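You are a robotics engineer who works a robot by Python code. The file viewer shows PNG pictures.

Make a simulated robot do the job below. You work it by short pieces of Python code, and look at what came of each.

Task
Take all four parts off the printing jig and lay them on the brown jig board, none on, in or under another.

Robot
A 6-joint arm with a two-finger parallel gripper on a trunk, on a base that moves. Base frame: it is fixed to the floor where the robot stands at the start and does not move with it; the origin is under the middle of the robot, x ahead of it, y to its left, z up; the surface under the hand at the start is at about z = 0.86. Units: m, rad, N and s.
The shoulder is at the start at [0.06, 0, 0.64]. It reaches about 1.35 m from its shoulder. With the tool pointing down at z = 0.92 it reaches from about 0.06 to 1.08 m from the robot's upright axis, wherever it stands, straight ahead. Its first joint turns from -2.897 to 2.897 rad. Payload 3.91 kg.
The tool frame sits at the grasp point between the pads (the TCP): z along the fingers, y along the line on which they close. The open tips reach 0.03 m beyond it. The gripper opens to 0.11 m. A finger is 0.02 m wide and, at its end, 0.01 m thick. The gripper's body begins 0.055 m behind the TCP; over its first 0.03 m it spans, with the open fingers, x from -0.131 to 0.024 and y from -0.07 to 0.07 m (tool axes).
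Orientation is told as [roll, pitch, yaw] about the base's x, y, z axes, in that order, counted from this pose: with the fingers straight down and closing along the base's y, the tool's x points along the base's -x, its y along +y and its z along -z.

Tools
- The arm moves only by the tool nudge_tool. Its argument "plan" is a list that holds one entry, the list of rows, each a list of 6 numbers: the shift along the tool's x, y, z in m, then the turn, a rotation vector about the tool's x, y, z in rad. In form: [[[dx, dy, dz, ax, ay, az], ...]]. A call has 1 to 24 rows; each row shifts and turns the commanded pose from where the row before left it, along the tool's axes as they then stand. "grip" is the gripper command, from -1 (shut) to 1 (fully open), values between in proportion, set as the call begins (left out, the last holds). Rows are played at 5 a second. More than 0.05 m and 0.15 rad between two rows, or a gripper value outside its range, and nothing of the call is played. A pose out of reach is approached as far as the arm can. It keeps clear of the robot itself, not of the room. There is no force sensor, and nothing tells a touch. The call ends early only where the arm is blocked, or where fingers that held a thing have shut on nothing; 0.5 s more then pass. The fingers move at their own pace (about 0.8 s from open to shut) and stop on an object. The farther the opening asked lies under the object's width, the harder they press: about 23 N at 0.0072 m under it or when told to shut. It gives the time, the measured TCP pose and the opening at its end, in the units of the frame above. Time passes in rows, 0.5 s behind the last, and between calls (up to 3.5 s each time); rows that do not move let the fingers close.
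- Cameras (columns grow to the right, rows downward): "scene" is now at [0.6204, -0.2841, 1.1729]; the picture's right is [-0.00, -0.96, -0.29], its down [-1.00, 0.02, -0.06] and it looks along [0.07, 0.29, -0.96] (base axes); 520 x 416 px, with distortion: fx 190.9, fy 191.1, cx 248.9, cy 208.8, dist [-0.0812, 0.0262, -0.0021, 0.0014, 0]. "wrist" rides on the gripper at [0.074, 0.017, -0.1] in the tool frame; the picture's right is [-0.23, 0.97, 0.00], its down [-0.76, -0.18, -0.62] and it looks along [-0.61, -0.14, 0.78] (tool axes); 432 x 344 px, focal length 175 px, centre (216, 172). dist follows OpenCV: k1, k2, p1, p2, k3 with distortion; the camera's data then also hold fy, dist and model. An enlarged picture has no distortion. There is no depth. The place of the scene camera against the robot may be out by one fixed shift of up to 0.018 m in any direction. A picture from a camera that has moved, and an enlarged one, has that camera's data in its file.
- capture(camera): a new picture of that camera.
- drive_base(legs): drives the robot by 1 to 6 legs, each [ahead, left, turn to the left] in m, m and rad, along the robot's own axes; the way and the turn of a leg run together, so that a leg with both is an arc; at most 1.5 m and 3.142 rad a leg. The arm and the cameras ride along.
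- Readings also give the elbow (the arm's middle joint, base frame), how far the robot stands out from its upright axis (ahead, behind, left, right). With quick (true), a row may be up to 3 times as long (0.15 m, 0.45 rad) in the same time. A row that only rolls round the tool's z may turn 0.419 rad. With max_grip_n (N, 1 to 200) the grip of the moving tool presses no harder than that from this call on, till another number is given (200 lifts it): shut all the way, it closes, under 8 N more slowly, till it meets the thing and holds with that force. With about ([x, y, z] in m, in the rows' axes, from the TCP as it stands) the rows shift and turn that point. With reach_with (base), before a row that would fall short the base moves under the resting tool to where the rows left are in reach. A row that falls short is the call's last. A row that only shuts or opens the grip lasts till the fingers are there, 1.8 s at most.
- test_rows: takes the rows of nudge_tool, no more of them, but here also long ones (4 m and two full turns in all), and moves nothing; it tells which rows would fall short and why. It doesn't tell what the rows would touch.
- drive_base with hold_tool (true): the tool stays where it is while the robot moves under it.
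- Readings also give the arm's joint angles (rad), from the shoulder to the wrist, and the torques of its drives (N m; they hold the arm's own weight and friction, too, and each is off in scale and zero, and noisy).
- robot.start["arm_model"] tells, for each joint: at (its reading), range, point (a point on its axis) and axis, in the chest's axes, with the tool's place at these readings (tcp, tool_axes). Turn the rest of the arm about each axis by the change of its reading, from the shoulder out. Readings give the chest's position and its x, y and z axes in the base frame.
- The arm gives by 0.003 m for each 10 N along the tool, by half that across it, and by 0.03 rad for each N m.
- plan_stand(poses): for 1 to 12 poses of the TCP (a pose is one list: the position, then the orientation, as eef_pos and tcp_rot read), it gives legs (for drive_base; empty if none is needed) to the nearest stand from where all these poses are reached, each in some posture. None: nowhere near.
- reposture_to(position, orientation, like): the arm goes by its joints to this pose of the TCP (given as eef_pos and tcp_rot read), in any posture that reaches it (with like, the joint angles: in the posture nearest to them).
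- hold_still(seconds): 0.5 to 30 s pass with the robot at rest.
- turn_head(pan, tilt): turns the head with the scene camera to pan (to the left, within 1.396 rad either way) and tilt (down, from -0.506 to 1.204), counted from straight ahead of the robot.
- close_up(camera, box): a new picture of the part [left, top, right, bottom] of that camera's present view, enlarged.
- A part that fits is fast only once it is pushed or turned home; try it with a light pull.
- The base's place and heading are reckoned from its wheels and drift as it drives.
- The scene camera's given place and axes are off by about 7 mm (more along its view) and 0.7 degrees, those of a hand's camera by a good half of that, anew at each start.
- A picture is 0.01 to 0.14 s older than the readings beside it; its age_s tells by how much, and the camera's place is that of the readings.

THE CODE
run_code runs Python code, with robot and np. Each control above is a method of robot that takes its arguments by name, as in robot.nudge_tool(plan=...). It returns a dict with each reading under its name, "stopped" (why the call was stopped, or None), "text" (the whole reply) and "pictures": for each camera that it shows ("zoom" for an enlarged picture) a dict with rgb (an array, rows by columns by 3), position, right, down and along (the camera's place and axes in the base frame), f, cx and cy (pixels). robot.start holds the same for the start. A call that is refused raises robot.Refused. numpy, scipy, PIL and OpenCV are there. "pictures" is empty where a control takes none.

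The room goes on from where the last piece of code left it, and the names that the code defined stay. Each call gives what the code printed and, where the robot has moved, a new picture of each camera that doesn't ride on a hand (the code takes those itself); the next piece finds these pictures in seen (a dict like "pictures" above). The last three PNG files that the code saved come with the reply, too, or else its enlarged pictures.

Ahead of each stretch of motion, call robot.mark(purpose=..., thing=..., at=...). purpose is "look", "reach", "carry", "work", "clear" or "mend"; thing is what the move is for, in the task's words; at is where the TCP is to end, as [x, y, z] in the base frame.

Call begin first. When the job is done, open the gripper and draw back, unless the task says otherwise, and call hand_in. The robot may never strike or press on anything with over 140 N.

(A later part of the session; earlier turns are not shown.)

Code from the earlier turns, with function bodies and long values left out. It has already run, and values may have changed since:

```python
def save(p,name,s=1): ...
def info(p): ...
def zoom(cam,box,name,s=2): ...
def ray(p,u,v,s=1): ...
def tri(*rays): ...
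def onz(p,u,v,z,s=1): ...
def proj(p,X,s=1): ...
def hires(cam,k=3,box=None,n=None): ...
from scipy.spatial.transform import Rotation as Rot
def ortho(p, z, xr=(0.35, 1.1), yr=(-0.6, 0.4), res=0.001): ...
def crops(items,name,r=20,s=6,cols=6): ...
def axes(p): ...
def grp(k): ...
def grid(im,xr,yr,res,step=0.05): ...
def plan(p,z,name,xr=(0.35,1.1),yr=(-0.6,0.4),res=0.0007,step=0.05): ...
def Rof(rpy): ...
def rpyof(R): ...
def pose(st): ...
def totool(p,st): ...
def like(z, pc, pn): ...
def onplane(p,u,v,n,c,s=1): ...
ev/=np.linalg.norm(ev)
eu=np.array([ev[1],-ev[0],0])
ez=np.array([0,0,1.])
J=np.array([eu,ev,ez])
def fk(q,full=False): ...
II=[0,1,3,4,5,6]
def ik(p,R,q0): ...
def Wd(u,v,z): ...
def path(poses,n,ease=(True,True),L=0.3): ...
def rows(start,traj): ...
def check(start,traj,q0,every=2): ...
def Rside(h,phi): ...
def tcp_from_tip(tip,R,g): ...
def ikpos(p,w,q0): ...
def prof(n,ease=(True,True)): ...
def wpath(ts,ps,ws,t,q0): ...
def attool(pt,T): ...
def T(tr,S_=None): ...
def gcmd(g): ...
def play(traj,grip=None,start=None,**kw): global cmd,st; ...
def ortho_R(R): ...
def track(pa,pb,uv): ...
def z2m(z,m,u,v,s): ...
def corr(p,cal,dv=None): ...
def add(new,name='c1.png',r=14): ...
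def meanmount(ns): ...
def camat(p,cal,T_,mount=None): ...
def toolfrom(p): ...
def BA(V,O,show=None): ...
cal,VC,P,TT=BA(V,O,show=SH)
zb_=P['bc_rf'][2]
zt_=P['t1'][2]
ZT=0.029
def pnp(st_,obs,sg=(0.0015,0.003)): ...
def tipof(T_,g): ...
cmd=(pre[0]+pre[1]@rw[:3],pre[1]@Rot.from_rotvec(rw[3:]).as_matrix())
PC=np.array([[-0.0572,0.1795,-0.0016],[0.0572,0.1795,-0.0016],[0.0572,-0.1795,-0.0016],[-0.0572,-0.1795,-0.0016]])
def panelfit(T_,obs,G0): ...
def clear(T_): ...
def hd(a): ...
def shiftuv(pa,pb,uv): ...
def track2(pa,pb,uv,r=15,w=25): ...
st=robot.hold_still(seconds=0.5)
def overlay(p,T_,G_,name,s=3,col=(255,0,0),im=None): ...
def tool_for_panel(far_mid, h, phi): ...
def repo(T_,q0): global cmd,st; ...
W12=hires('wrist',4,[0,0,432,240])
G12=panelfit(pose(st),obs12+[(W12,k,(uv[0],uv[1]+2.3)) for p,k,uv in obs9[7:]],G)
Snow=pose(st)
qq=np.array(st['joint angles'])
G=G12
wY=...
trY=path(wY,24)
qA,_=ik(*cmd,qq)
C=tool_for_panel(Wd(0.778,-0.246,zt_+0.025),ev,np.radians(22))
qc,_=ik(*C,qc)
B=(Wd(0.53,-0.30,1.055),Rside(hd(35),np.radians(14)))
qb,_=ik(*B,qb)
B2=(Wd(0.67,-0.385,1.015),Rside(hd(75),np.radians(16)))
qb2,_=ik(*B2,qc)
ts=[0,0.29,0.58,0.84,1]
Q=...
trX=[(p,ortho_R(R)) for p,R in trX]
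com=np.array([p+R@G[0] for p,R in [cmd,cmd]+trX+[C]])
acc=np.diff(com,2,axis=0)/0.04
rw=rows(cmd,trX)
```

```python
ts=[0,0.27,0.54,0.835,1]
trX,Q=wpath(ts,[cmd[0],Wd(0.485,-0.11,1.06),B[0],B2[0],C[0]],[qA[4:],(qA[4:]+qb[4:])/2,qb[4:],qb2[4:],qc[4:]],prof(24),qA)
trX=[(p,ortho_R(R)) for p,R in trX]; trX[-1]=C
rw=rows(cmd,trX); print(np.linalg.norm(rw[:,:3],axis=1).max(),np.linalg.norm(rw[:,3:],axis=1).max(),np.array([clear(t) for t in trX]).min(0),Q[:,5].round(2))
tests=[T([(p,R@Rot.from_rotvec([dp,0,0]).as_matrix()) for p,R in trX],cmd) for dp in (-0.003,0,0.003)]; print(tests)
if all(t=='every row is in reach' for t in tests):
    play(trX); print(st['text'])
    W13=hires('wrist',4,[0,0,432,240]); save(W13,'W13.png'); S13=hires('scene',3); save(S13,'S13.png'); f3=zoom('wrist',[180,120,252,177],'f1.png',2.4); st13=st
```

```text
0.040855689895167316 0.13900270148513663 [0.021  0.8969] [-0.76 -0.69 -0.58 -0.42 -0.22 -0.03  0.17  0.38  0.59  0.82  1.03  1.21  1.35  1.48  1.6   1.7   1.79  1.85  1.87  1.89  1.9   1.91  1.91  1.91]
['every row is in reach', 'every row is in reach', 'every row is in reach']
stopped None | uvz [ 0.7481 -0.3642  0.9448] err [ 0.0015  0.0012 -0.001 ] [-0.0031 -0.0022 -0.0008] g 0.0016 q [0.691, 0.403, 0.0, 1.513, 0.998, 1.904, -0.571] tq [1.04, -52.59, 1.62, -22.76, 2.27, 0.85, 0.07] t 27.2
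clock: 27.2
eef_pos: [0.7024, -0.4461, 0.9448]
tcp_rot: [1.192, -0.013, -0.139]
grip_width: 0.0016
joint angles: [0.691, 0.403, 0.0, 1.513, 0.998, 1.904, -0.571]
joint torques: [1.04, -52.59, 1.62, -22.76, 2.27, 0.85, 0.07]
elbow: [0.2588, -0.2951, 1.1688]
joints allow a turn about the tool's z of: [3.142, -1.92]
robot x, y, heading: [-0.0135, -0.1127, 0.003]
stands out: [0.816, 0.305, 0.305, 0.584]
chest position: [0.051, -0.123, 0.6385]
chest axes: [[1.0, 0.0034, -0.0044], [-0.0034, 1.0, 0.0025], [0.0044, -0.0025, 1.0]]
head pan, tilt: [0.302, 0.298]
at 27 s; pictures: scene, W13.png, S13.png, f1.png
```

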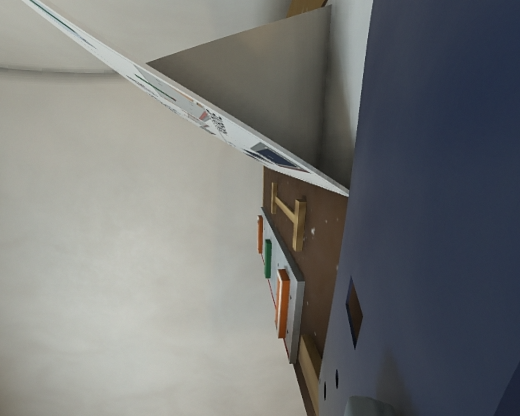

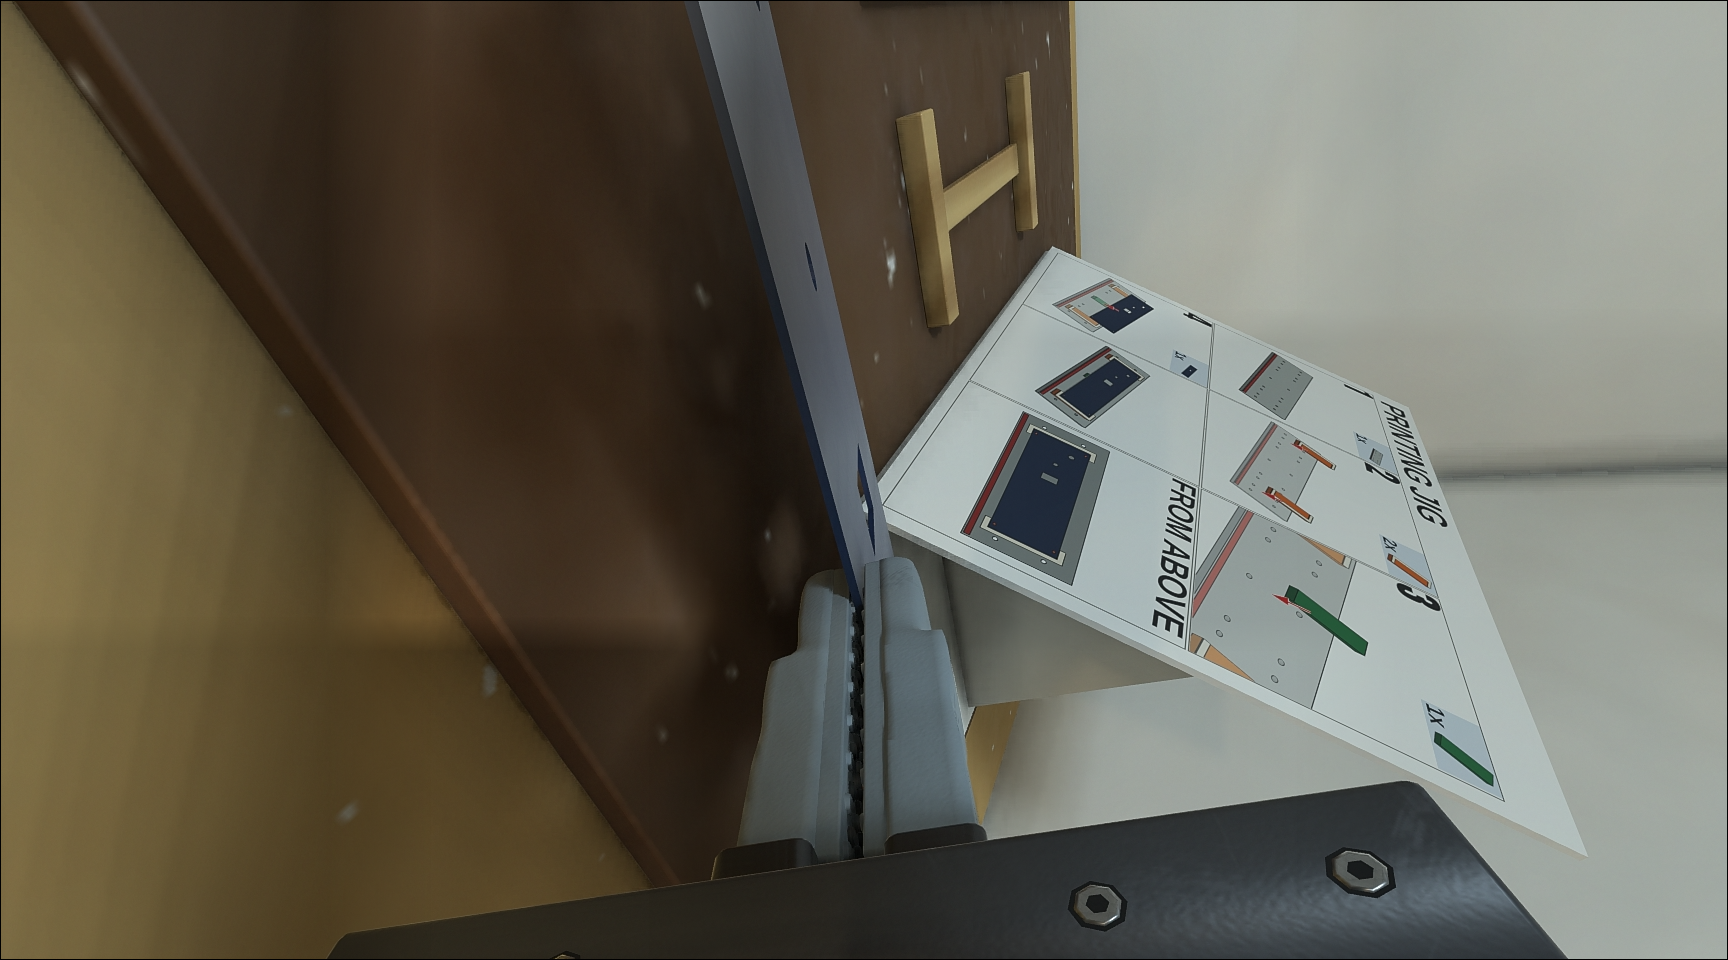

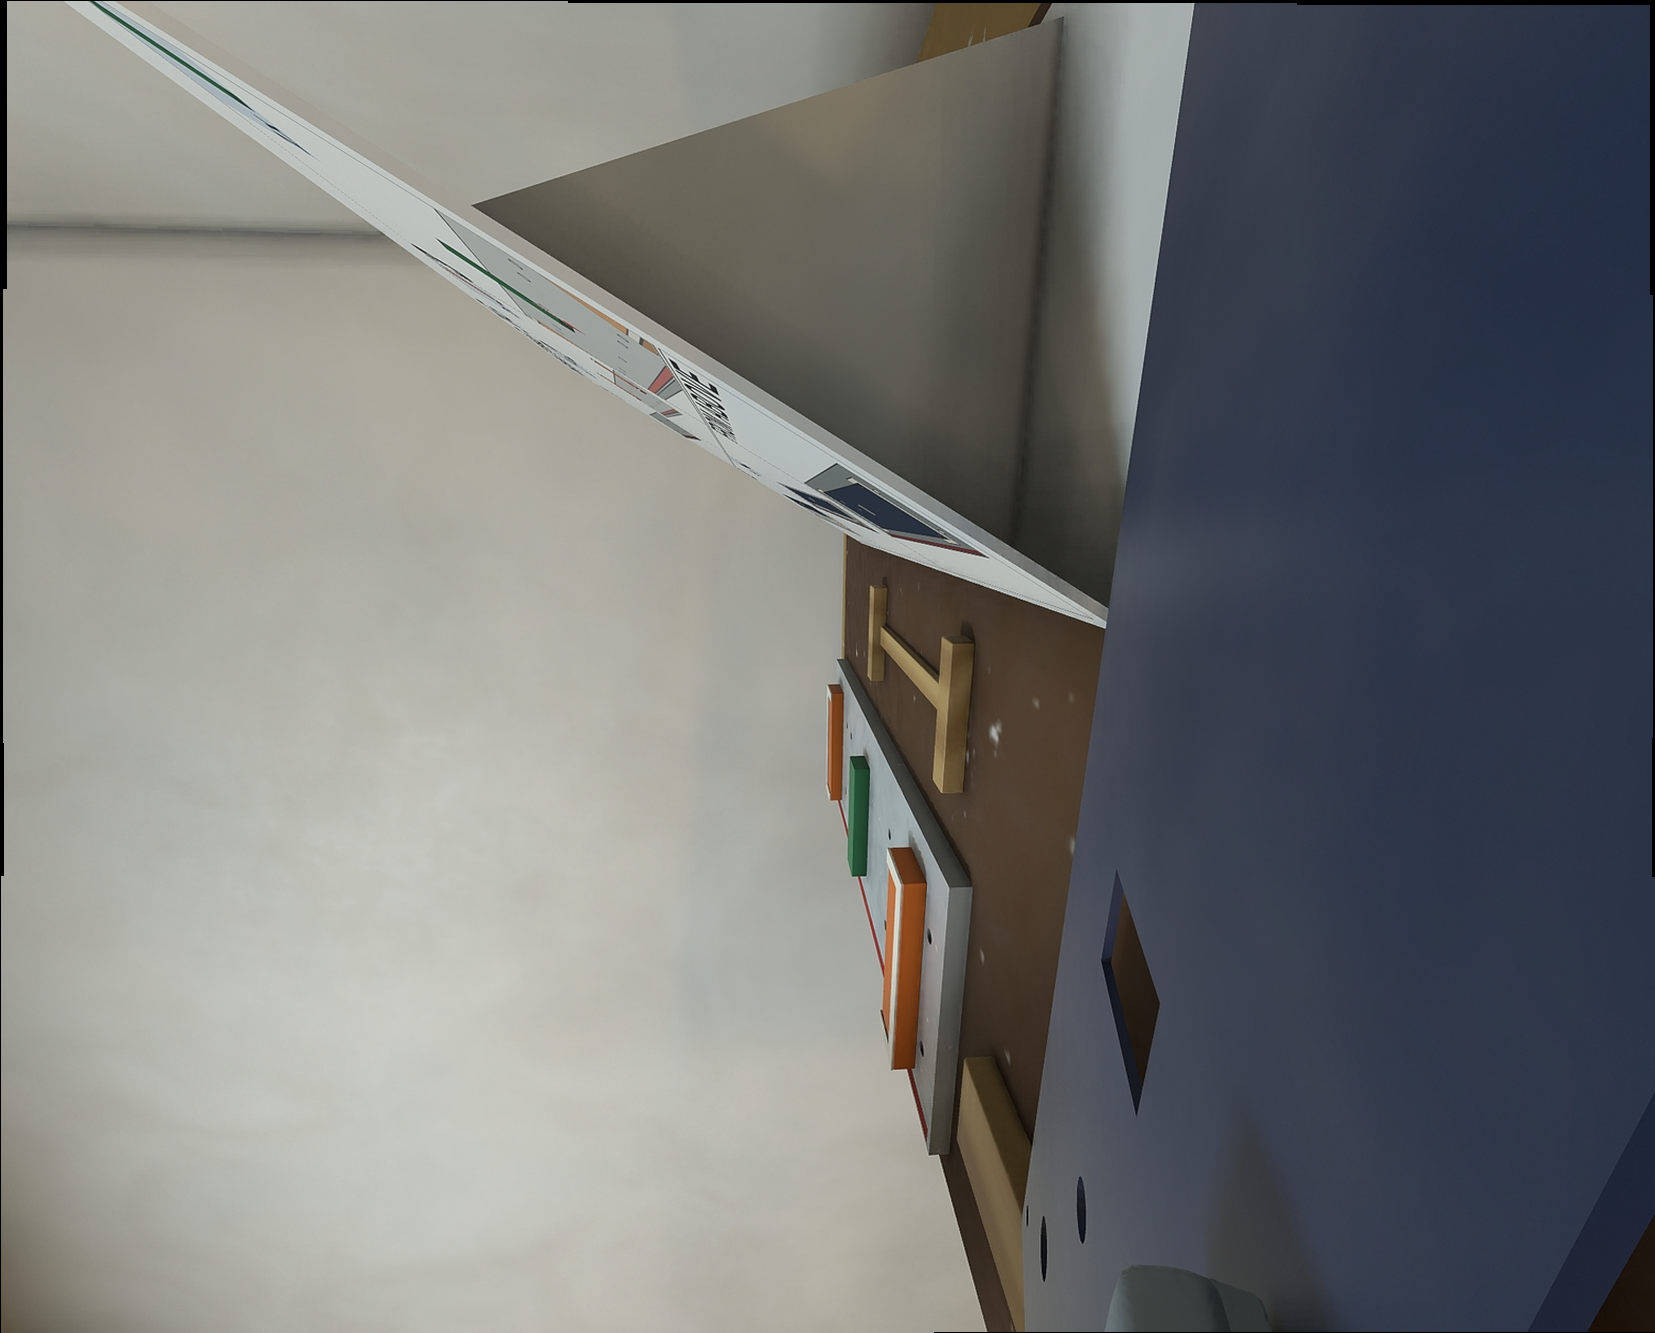

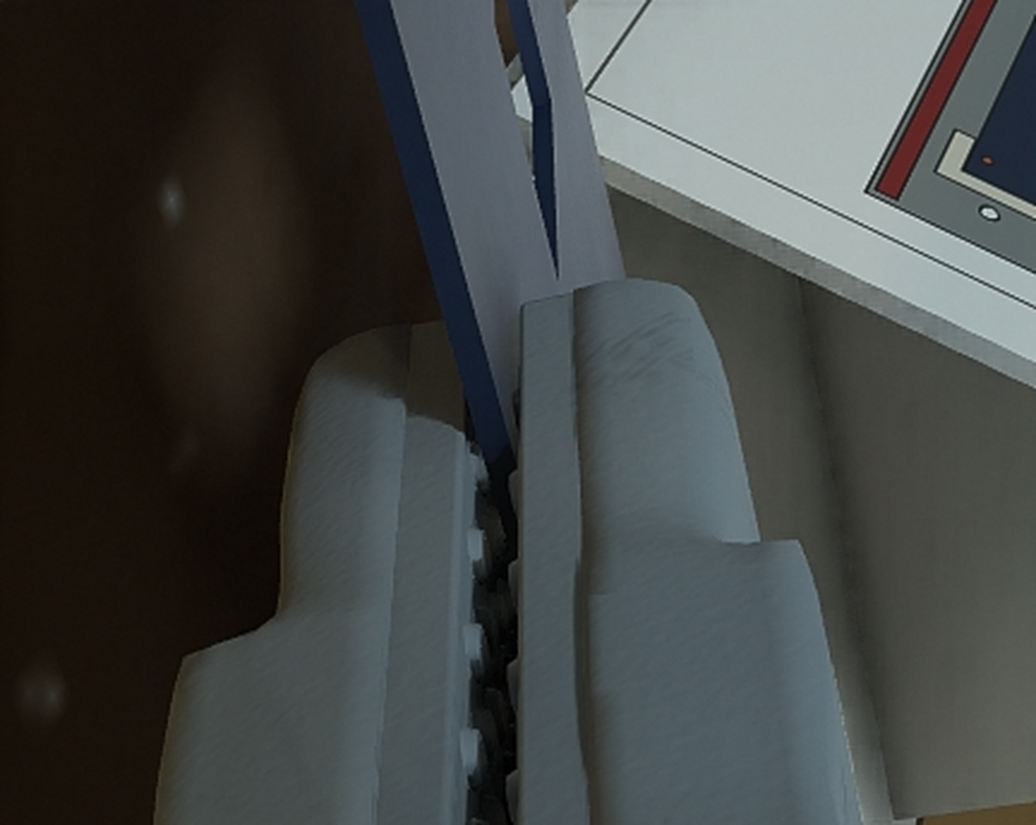

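```python
ob=[(W13,'sheet_r',(883,505.5)),(W13,'sheet_l',(1053,247)),(W13,'t7',(701,294)),(W13,'t9',(768,535.5)),(W13,'t8',(1023,54)),(S13,'bc_rb',(947.5,887)),(S13,'bc_rf',(929,1154)),(S13,'bh_rb',(929.5,936.5)),(S13,'bh_rf',(922,1048.5)),(S13,'t1',(982,956)),(S13,'t7',(1072,845)),(S13,'n_ob',(904,882)),(S13,'n_of',(893,1068)),(S13,'bc_lb',(837,659))]
ob=[o for o in ob if o[1] not in('t8',)]
T13=pose(st); crops([(k,p,*proj(camat(p,cal,T13),P[k])) for p,k,uv in ob]+[(k,p,*uv) for p,k,uv in ob],'c1.png',r=20,s=3,cols=13)
T13=pnp(st,ob)
G13=panelfit(T13,[(S13,'ph_wbr',(1116.5,869)),(S13,'ph_wbl',(1101,961)),(S13,'ph_wfl',(1136.5,1115)),(S13,'ph_wfr',(1160,1003)),(S13,'ph_h2',(1081.3,1210)),(S13,'ph_h1',(1044,1249)),(S13,'ph_lb',(1027.5,1216)),(W13,'ph_h2',(811.5,266.5)),(W13,'ph_wbl',(859,444)),(W13,'ph_wbr',(874,509)),(W13,'ph_wfr',(875,557))],G)
print((T13[0]+(G13[0]+PC@G13[1].T)@T13[1].T)@J.T, G13[0]+PC@G13[1].T)
cw=camat(W13,cal,T13); cs=camat(S13,cal,T13)
print('board edge',[J@onz(cw,*uv,zt_) for uv in [(70,0),(440,520),(670,880)]]); print('foot',J@onz(cs,1050,5,zt_+0.002),J@onz(cw,975,708,zt_+0.002),J@onz(cw,965,735,zt_+0.002))
```

```text
pnp d [-0.002   0.0009 -0.0005] [0.0007 0.0031 0.0025] res [-23.9   4.2  -0.3   0.3 117.4 -14.8   1.2  -0.7   1.5  -0.3   0.6   0.6  -0.1  -0.9   0.1  -0.7   0.3  -0.4   1.1  -0.2  -2.8   0.6  -0.6   1.5
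  -0.5  -0. ]
[-0.0008 -0.0002  0.0007 -0.0011 -0.0117  0.0016] [ 0.1 -0.3  0.7 -0.8  0.5  0.7  0.   0.2 -0.1 -0.1 -0.1 -0.2  0.2  0.3  1.1  0.9 -0.2 -2.3  0.7 -0.8  1.2 -0.4]
[[ 0.5982 -0.3476  0.9381]
 [ 0.5993 -0.2416  0.8951]
 [ 0.9583 -0.2451  0.8958]
 [ 0.9571 -0.3511  0.9388]] [[ 0.1484  0.      0.0131]
 [ 0.1502 -0.0007  0.1274]
 [-0.2087 -0.0015  0.1331]
 [-0.2106 -0.0007  0.0188]]
board edge [array([ 0.6362, -0.3739,  0.8727]), array([ 0.7052, -0.3718,  0.8727]), array([ 0.8137, -0.3749,  0.8727])]
foot [ 0.9753 -0.13    0.8747] [ 0.9753 -0.1312  0.8747] [ 0.9754 -0.156   0.8747]
at 27 s; pictures: c1.png
```

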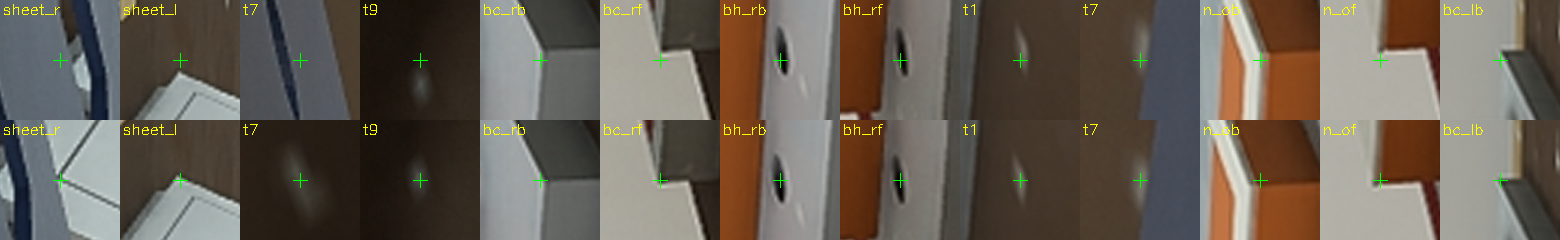

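```python
G=G13; off=cmd[0]-T13[0]; dR=cmd[1]@T13[1].T; print(J@off,J@Rot.from_matrix(dR).as_rotvec())
adj=lambda T_:(T_[0]+off,dR@T_[1])
F=Wd(0.779,-0.236,zt_+0.0005)
D=tool_for_panel(F,ev,np.radians(31))
play(path([cmd,adj(D)],6))
TD=pose(st); print((TD[0]+(G[0]+PC@G[1].T)@TD[1].T)@J.T)
save(robot.capture(camera='wrist')['pictures']['wrist'],'wa.png',2)
wd=0.1144; ug=(J@D[0])[0]
def cradle(theta,phi,ov=0.0095,g=0.06):
    R=Rside(ev,np.radians(phi)); N=Wd(ug,-0.236-wd*np.cos(np.radians(theta)),zt_+wd*np.sin(np.radians(theta)))
    return (tcp_from_tip(N+R[:,2]*ov,R,g),R)
for th,ph in [(16,31),(12,39),(8.3,48)]:
    T_=cradle(th,ph); print(J@T_[0],'outer',(T_[0]+T_[1]@[0,-0.0395,ZT])[2]-zt_,'rail',(T_[0]+T_[1]@[0,-0.06,-0.055])[2]-zt_)
if st['stopped'] is None:
    play([cmd,cmd]+path([cmd,adj(cradle(12,39)),adj(cradle(8.3,48))],6),grip=gcmd(0.06))
W14=hires('wrist',4,[0,0,432,240]); save(W14,'W14.png'); S14=hires('scene',3); save(S14,'S14.png'); st14=st
```

```text
[ 0.0005 -0.0021  0.0015] [ 0.0024 -0.0009 -0.0017]
stopped None | uvz [ 0.7486 -0.35    0.9412] err [ 0.0005 -0.0007 -0.0005] [ 0.0037 -0.0002  0.0021] g 0.0016 q [0.66, 0.372, 0.0, 1.515, 0.885, 1.826, -0.571] tq [0.61, -51.88, 0.49, -24.47, 2.0, 0.8, -0.07] t 28.8
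[[ 0.6005 -0.3369  0.933 ]
 [ 0.6005 -0.2384  0.8747]
 [ 0.9595 -0.2383  0.8751]
 [ 0.9595 -0.3367  0.9334]]
[ 0.7477 -0.3472  0.94  ] outer 0.018496962437149156 rail 0.04418823106520042
[ 0.7477 -0.3442  0.932 ] outer 0.010423667080737054 rail 0.0473550877190555
[ 0.7477 -0.34    0.9237] outer 0.0030977327920669318 rail 0.051804720701811524
stopped None | uvz [ 0.7476 -0.3436  0.925 ] err [-0.0005 -0.0015 -0.0002] [ 0.0025 -0.0021 -0.0025] g 0.0612 q [0.607, 0.326, 0.0, 1.522, 0.642, 1.667, -0.55] tq [0.32, -46.38, 1.58, -23.25, 1.78, 0.38, 0.08] t 31.1
at 31 s; pictures: scene, wa.png, W14.png, S14.png
```

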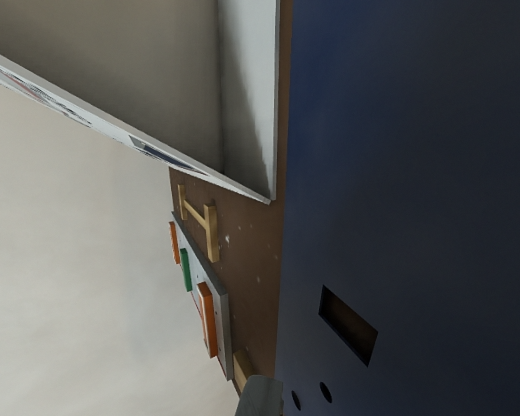

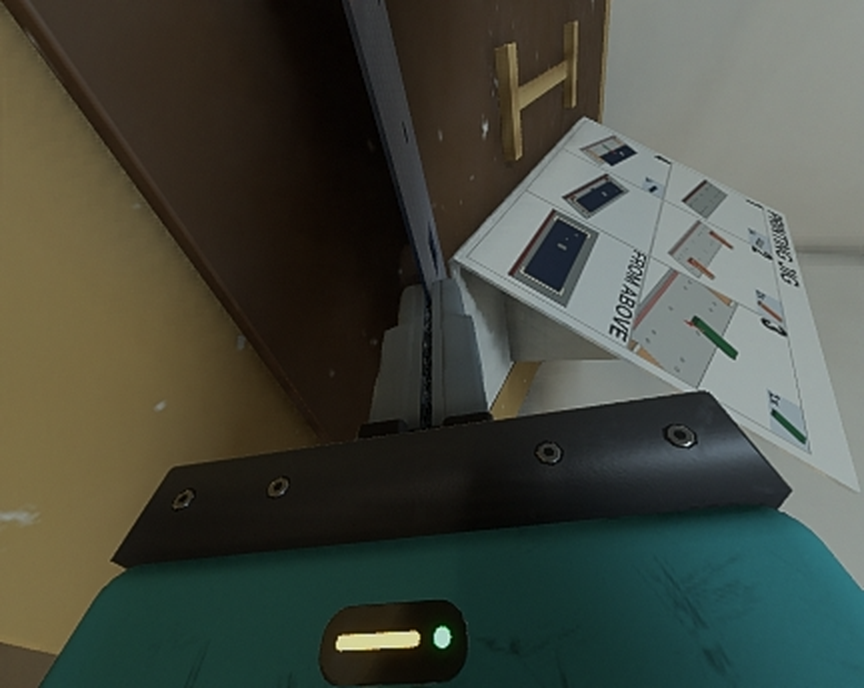

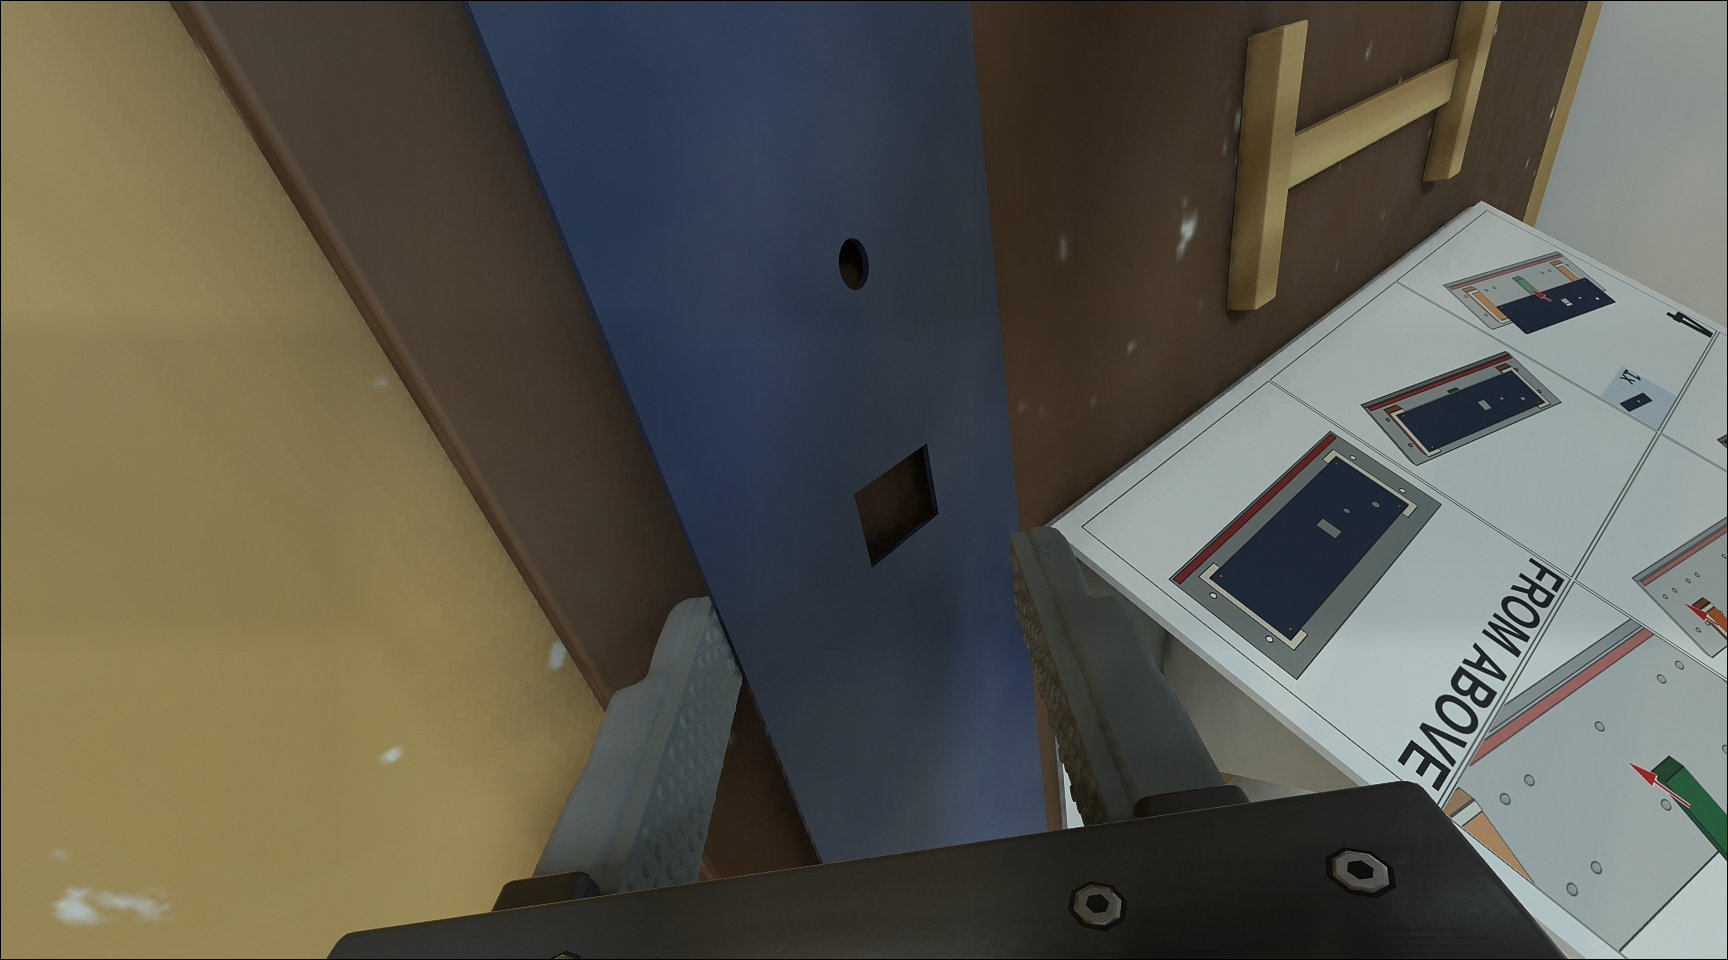

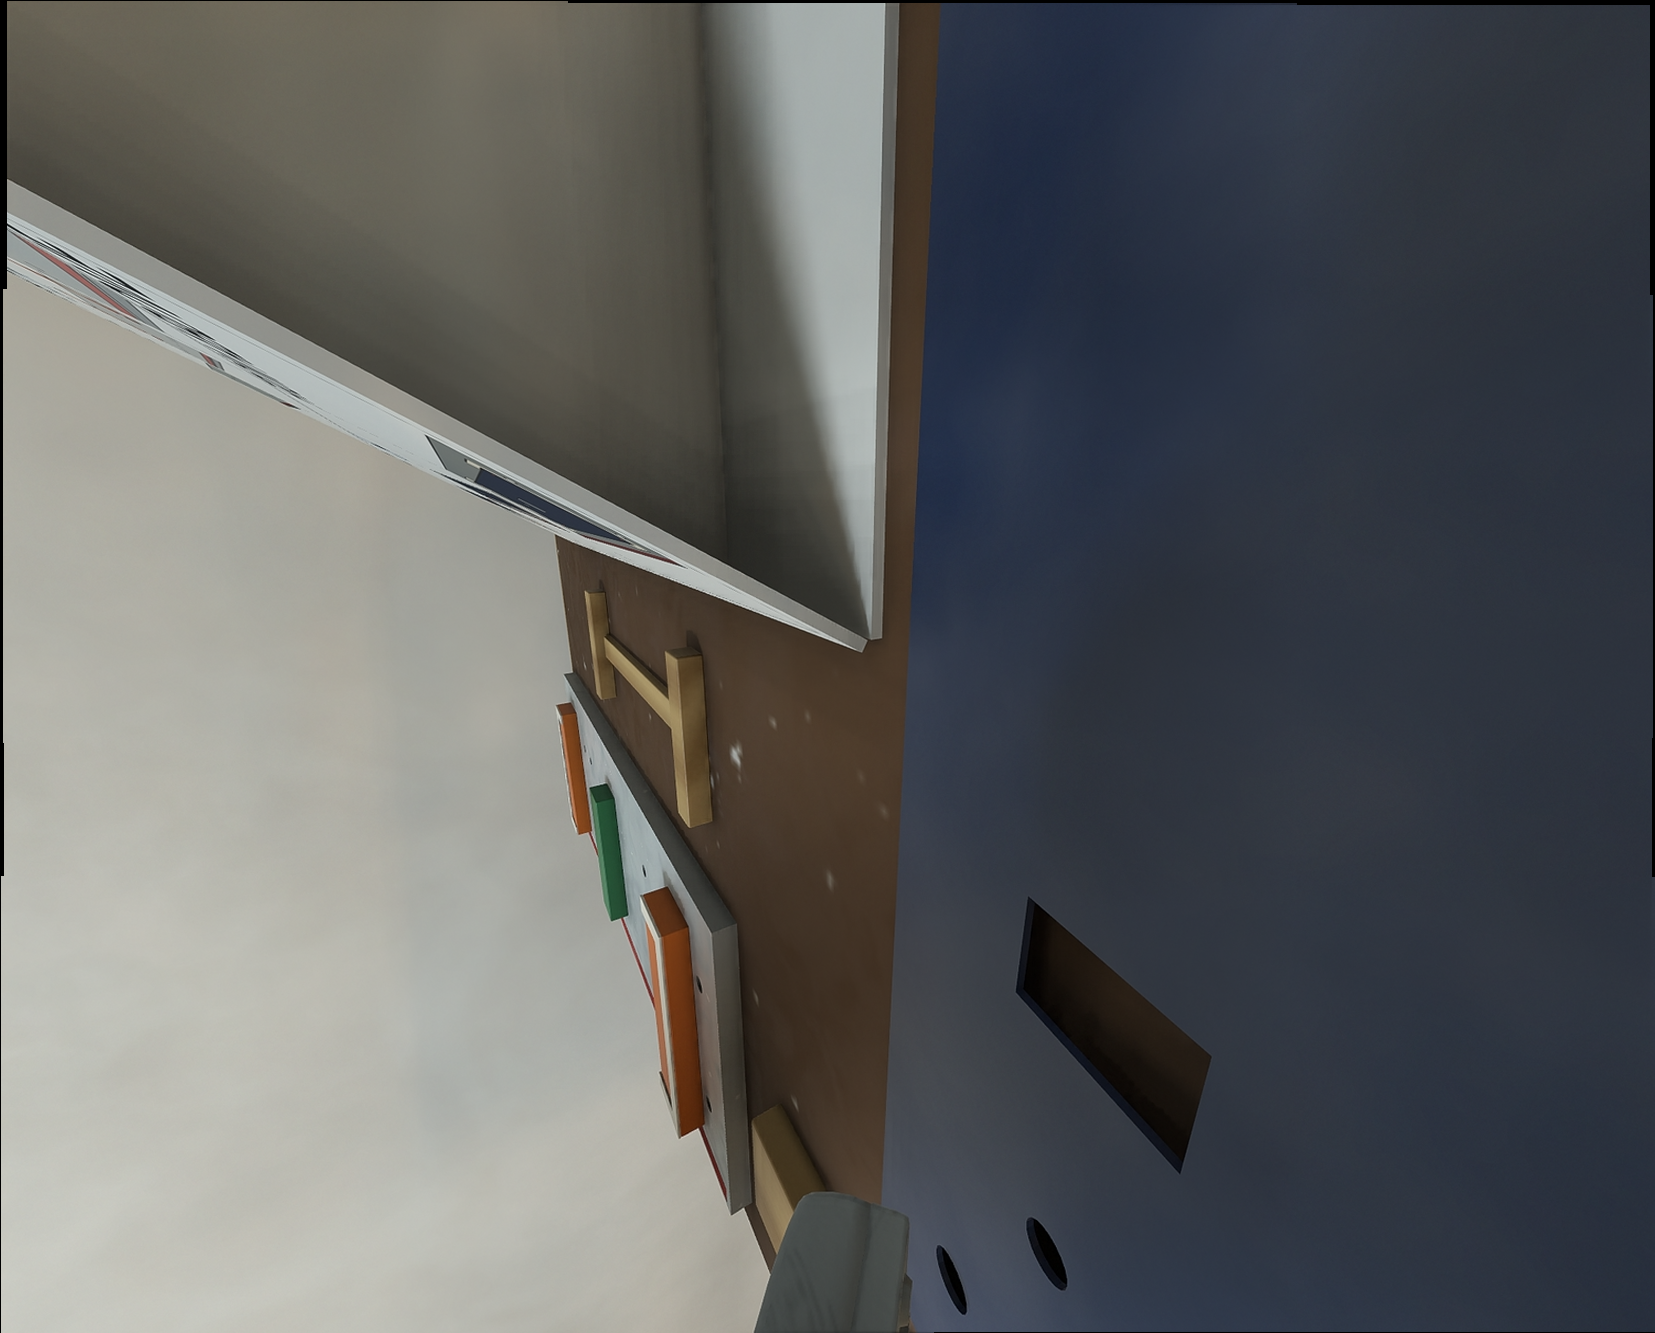

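```python
T14=pnp(st,[(W14,'sheet_l',(1482,201)),(W14,'t7',(1063.5,246)),(S14,'bc_rb',(712,933)),(S14,'bc_rf',(732,1215)),(S14,'bh_rb',(699,984.5)),(S14,'bh_rf',(709,1104)),(S14,'t1',(755.5,997)),(S14,'t7',(829.5,880)),(S14,'sheet_r',(863,652)),(S14,'t12',(794.5,1102))])
Gw=(T14[1].T@(Wd(0.78,-0.295,zt_+0.009)-T14[0]),T14[1].T@np.array([ev,-eu,ez]).T)
G14=panelfit(T14,[(S14,'ph_wbr',(1029,897)),(S14,'ph_wbl',(1016,992)),(S14,'ph_wfl',(1180,1174)),(S14,'ph_wfr',(1212,1056)),(S14,'ph_h2',(1047,1253)),(S14,'ph_h1',(952,1279)),(W14,'ph_h2',(853.5,264)),(W14,'ph_wbl',(927,444)),(W14,'ph_wbr',(938.5,514)),(W14,'ph_wfr',(872,568)),(W14,'ph_wfl',(854,495))],Gw)
print((T14[0]+(G14[0]+PC@G14[1].T)@T14[1].T)@J.T)
print('tip',J@tipof(T14,0.061),'outer',J@(T14[0]+T14[1]@[0,-0.04,ZT]))
```

```text
pnp d [-0.0003  0.0013  0.0006] [ 0.0071  0.0017 -0.0001] res [ 0.1 -0.6  1.1  0.4 -0.8 -0.2 -0.4 -0.   0.2 -0.1 -0.3 -0.7  0.5  0.5  0.6  0.4  0.3  0.1  0.4 -0.3]
[ 0.0016  0.0024  0.0017  0.132  -0.0093  0.007 ] [ 0.4  0.   1.1  0.3  2.3 -0.9 -0.1  0.4  0.3  0.3 -0.  -0.1  1.3  0.1  0.8 -0.3  1.3  0.3  1.1 -2.1  1.2 -0.4]
[[ 0.5982 -0.347   0.8876]
 [ 0.5996 -0.2336  0.8725]
 [ 0.9585 -0.2377  0.8733]
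 [ 0.9572 -0.3511  0.8884]]
tip [ 0.7473 -0.345   0.8836] outer [ 0.7473 -0.352   0.8771]
at 31 s; pictures: none, as the robot has not moved
```

```python
off=cmd[0]-T14[0]; dR=cmd[1]@T14[1].T; print(J@off)
def attip(v,z,ph,g=0.061,u=0.7473):
    R=Rside(ev,np.radians(ph)); return (tcp_from_tip(Wd(u,v,z),R,g),R)
robot.mark(purpose="clear",thing="blue panel",at=attip(-0.357,0.879,72)[0].tolist())
play([adj(attip(*a_)) for a_ in [(-0.3453,0.8826,51),(-0.346,0.8812,56),(-0.347,0.8799,62),(-0.3485,0.8789,67),(-0.351,0.8784,70),(-0.3545,0.8784,71.5),(-0.357,0.879,72)]])
W15=hires('wrist',4,[0,0,432,240]); save(W15,'W15.png'); T15=pose(st); cw=camat(W15,cal,T15)
```

```text
[ 0.0009  0.0001 -0.0003]
stopped None | uvz [ 0.7459 -0.3375  0.9155] err [-0.0022 -0.0007 -0.0002] [ 0.0025  0.0016 -0.0008] g 0.0605 q [0.51, 0.258, 0.0, 1.555, 0.286, 1.454, -0.449] tq [0.12, -42.01, 0.75, -22.9, 0.49, -0.12, 0.39] t 33.0
at 33 s; pictures: scene, W15.png
```

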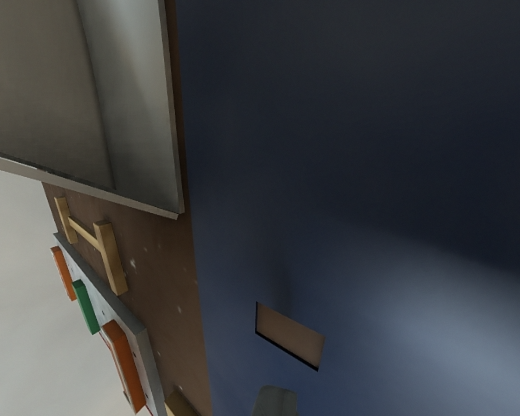

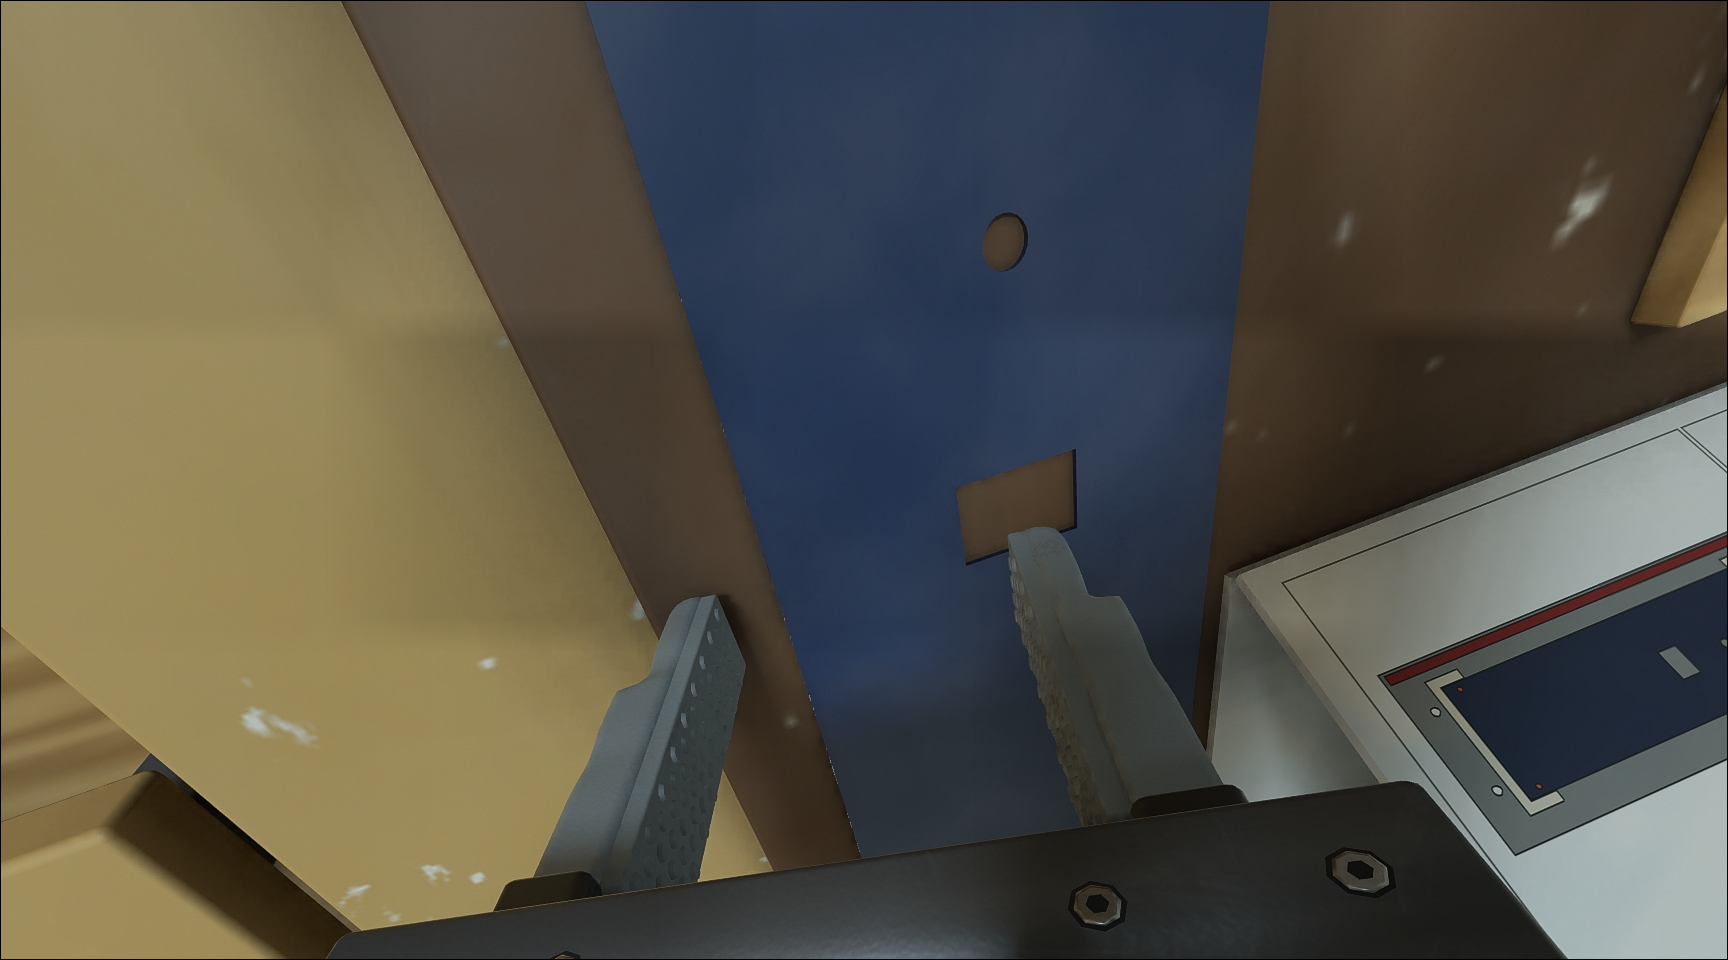

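```python
Rd=np.array([-eu,ev,-ez]).T
nr=J@np.mean([P[k] for k in['n_of','n_ob','n_if','n_ib']],0); print(nr,[J@P[k] for k in['n_lof','n_lob','n_lif']])
zg=zb_+0.005+ZT
robot.mark(purpose="reach",thing="right orange end nest",at=Wd(nr[0],nr[1],zg).tolist())
tr=path([cmd,(Wd(0.715,-0.33,0.96),Rside(ev,np.radians(77))),(Wd(0.59,-0.16,0.985),Rside(ev,np.radians(87))),(Wd(nr[0],nr[1],0.955),Rd)],13)
print(T(tr,cmd)); play(tr)
W16=hires('wrist',4,[0,0,432,240]); save(W16,'W16.png'); S16=hires('scene',3); save(S16,'S16.png'); st16=st
```

```text
[ 0.5449 -0.0711  0.8996] [array([0.4773, 0.2899, 0.8996]), array([0.6123, 0.2901, 0.8997]), array([0.4775, 0.2539, 0.8995])]
every row is in reach
stopped None | uvz [ 0.5445 -0.0702  0.9545] err [-0.0004  0.001  -0.0005] [-0.001   0.001   0.0008] g 0.0605 q [0.026, -0.18, 0.0, 1.963, 0.0, 1.358, 0.089] tq [0.03, -13.28, 1.13, -22.91, 0.1, -0.56, 0.25] t 37.0
at 37 s; pictures: scene, W16.png, S16.png
```

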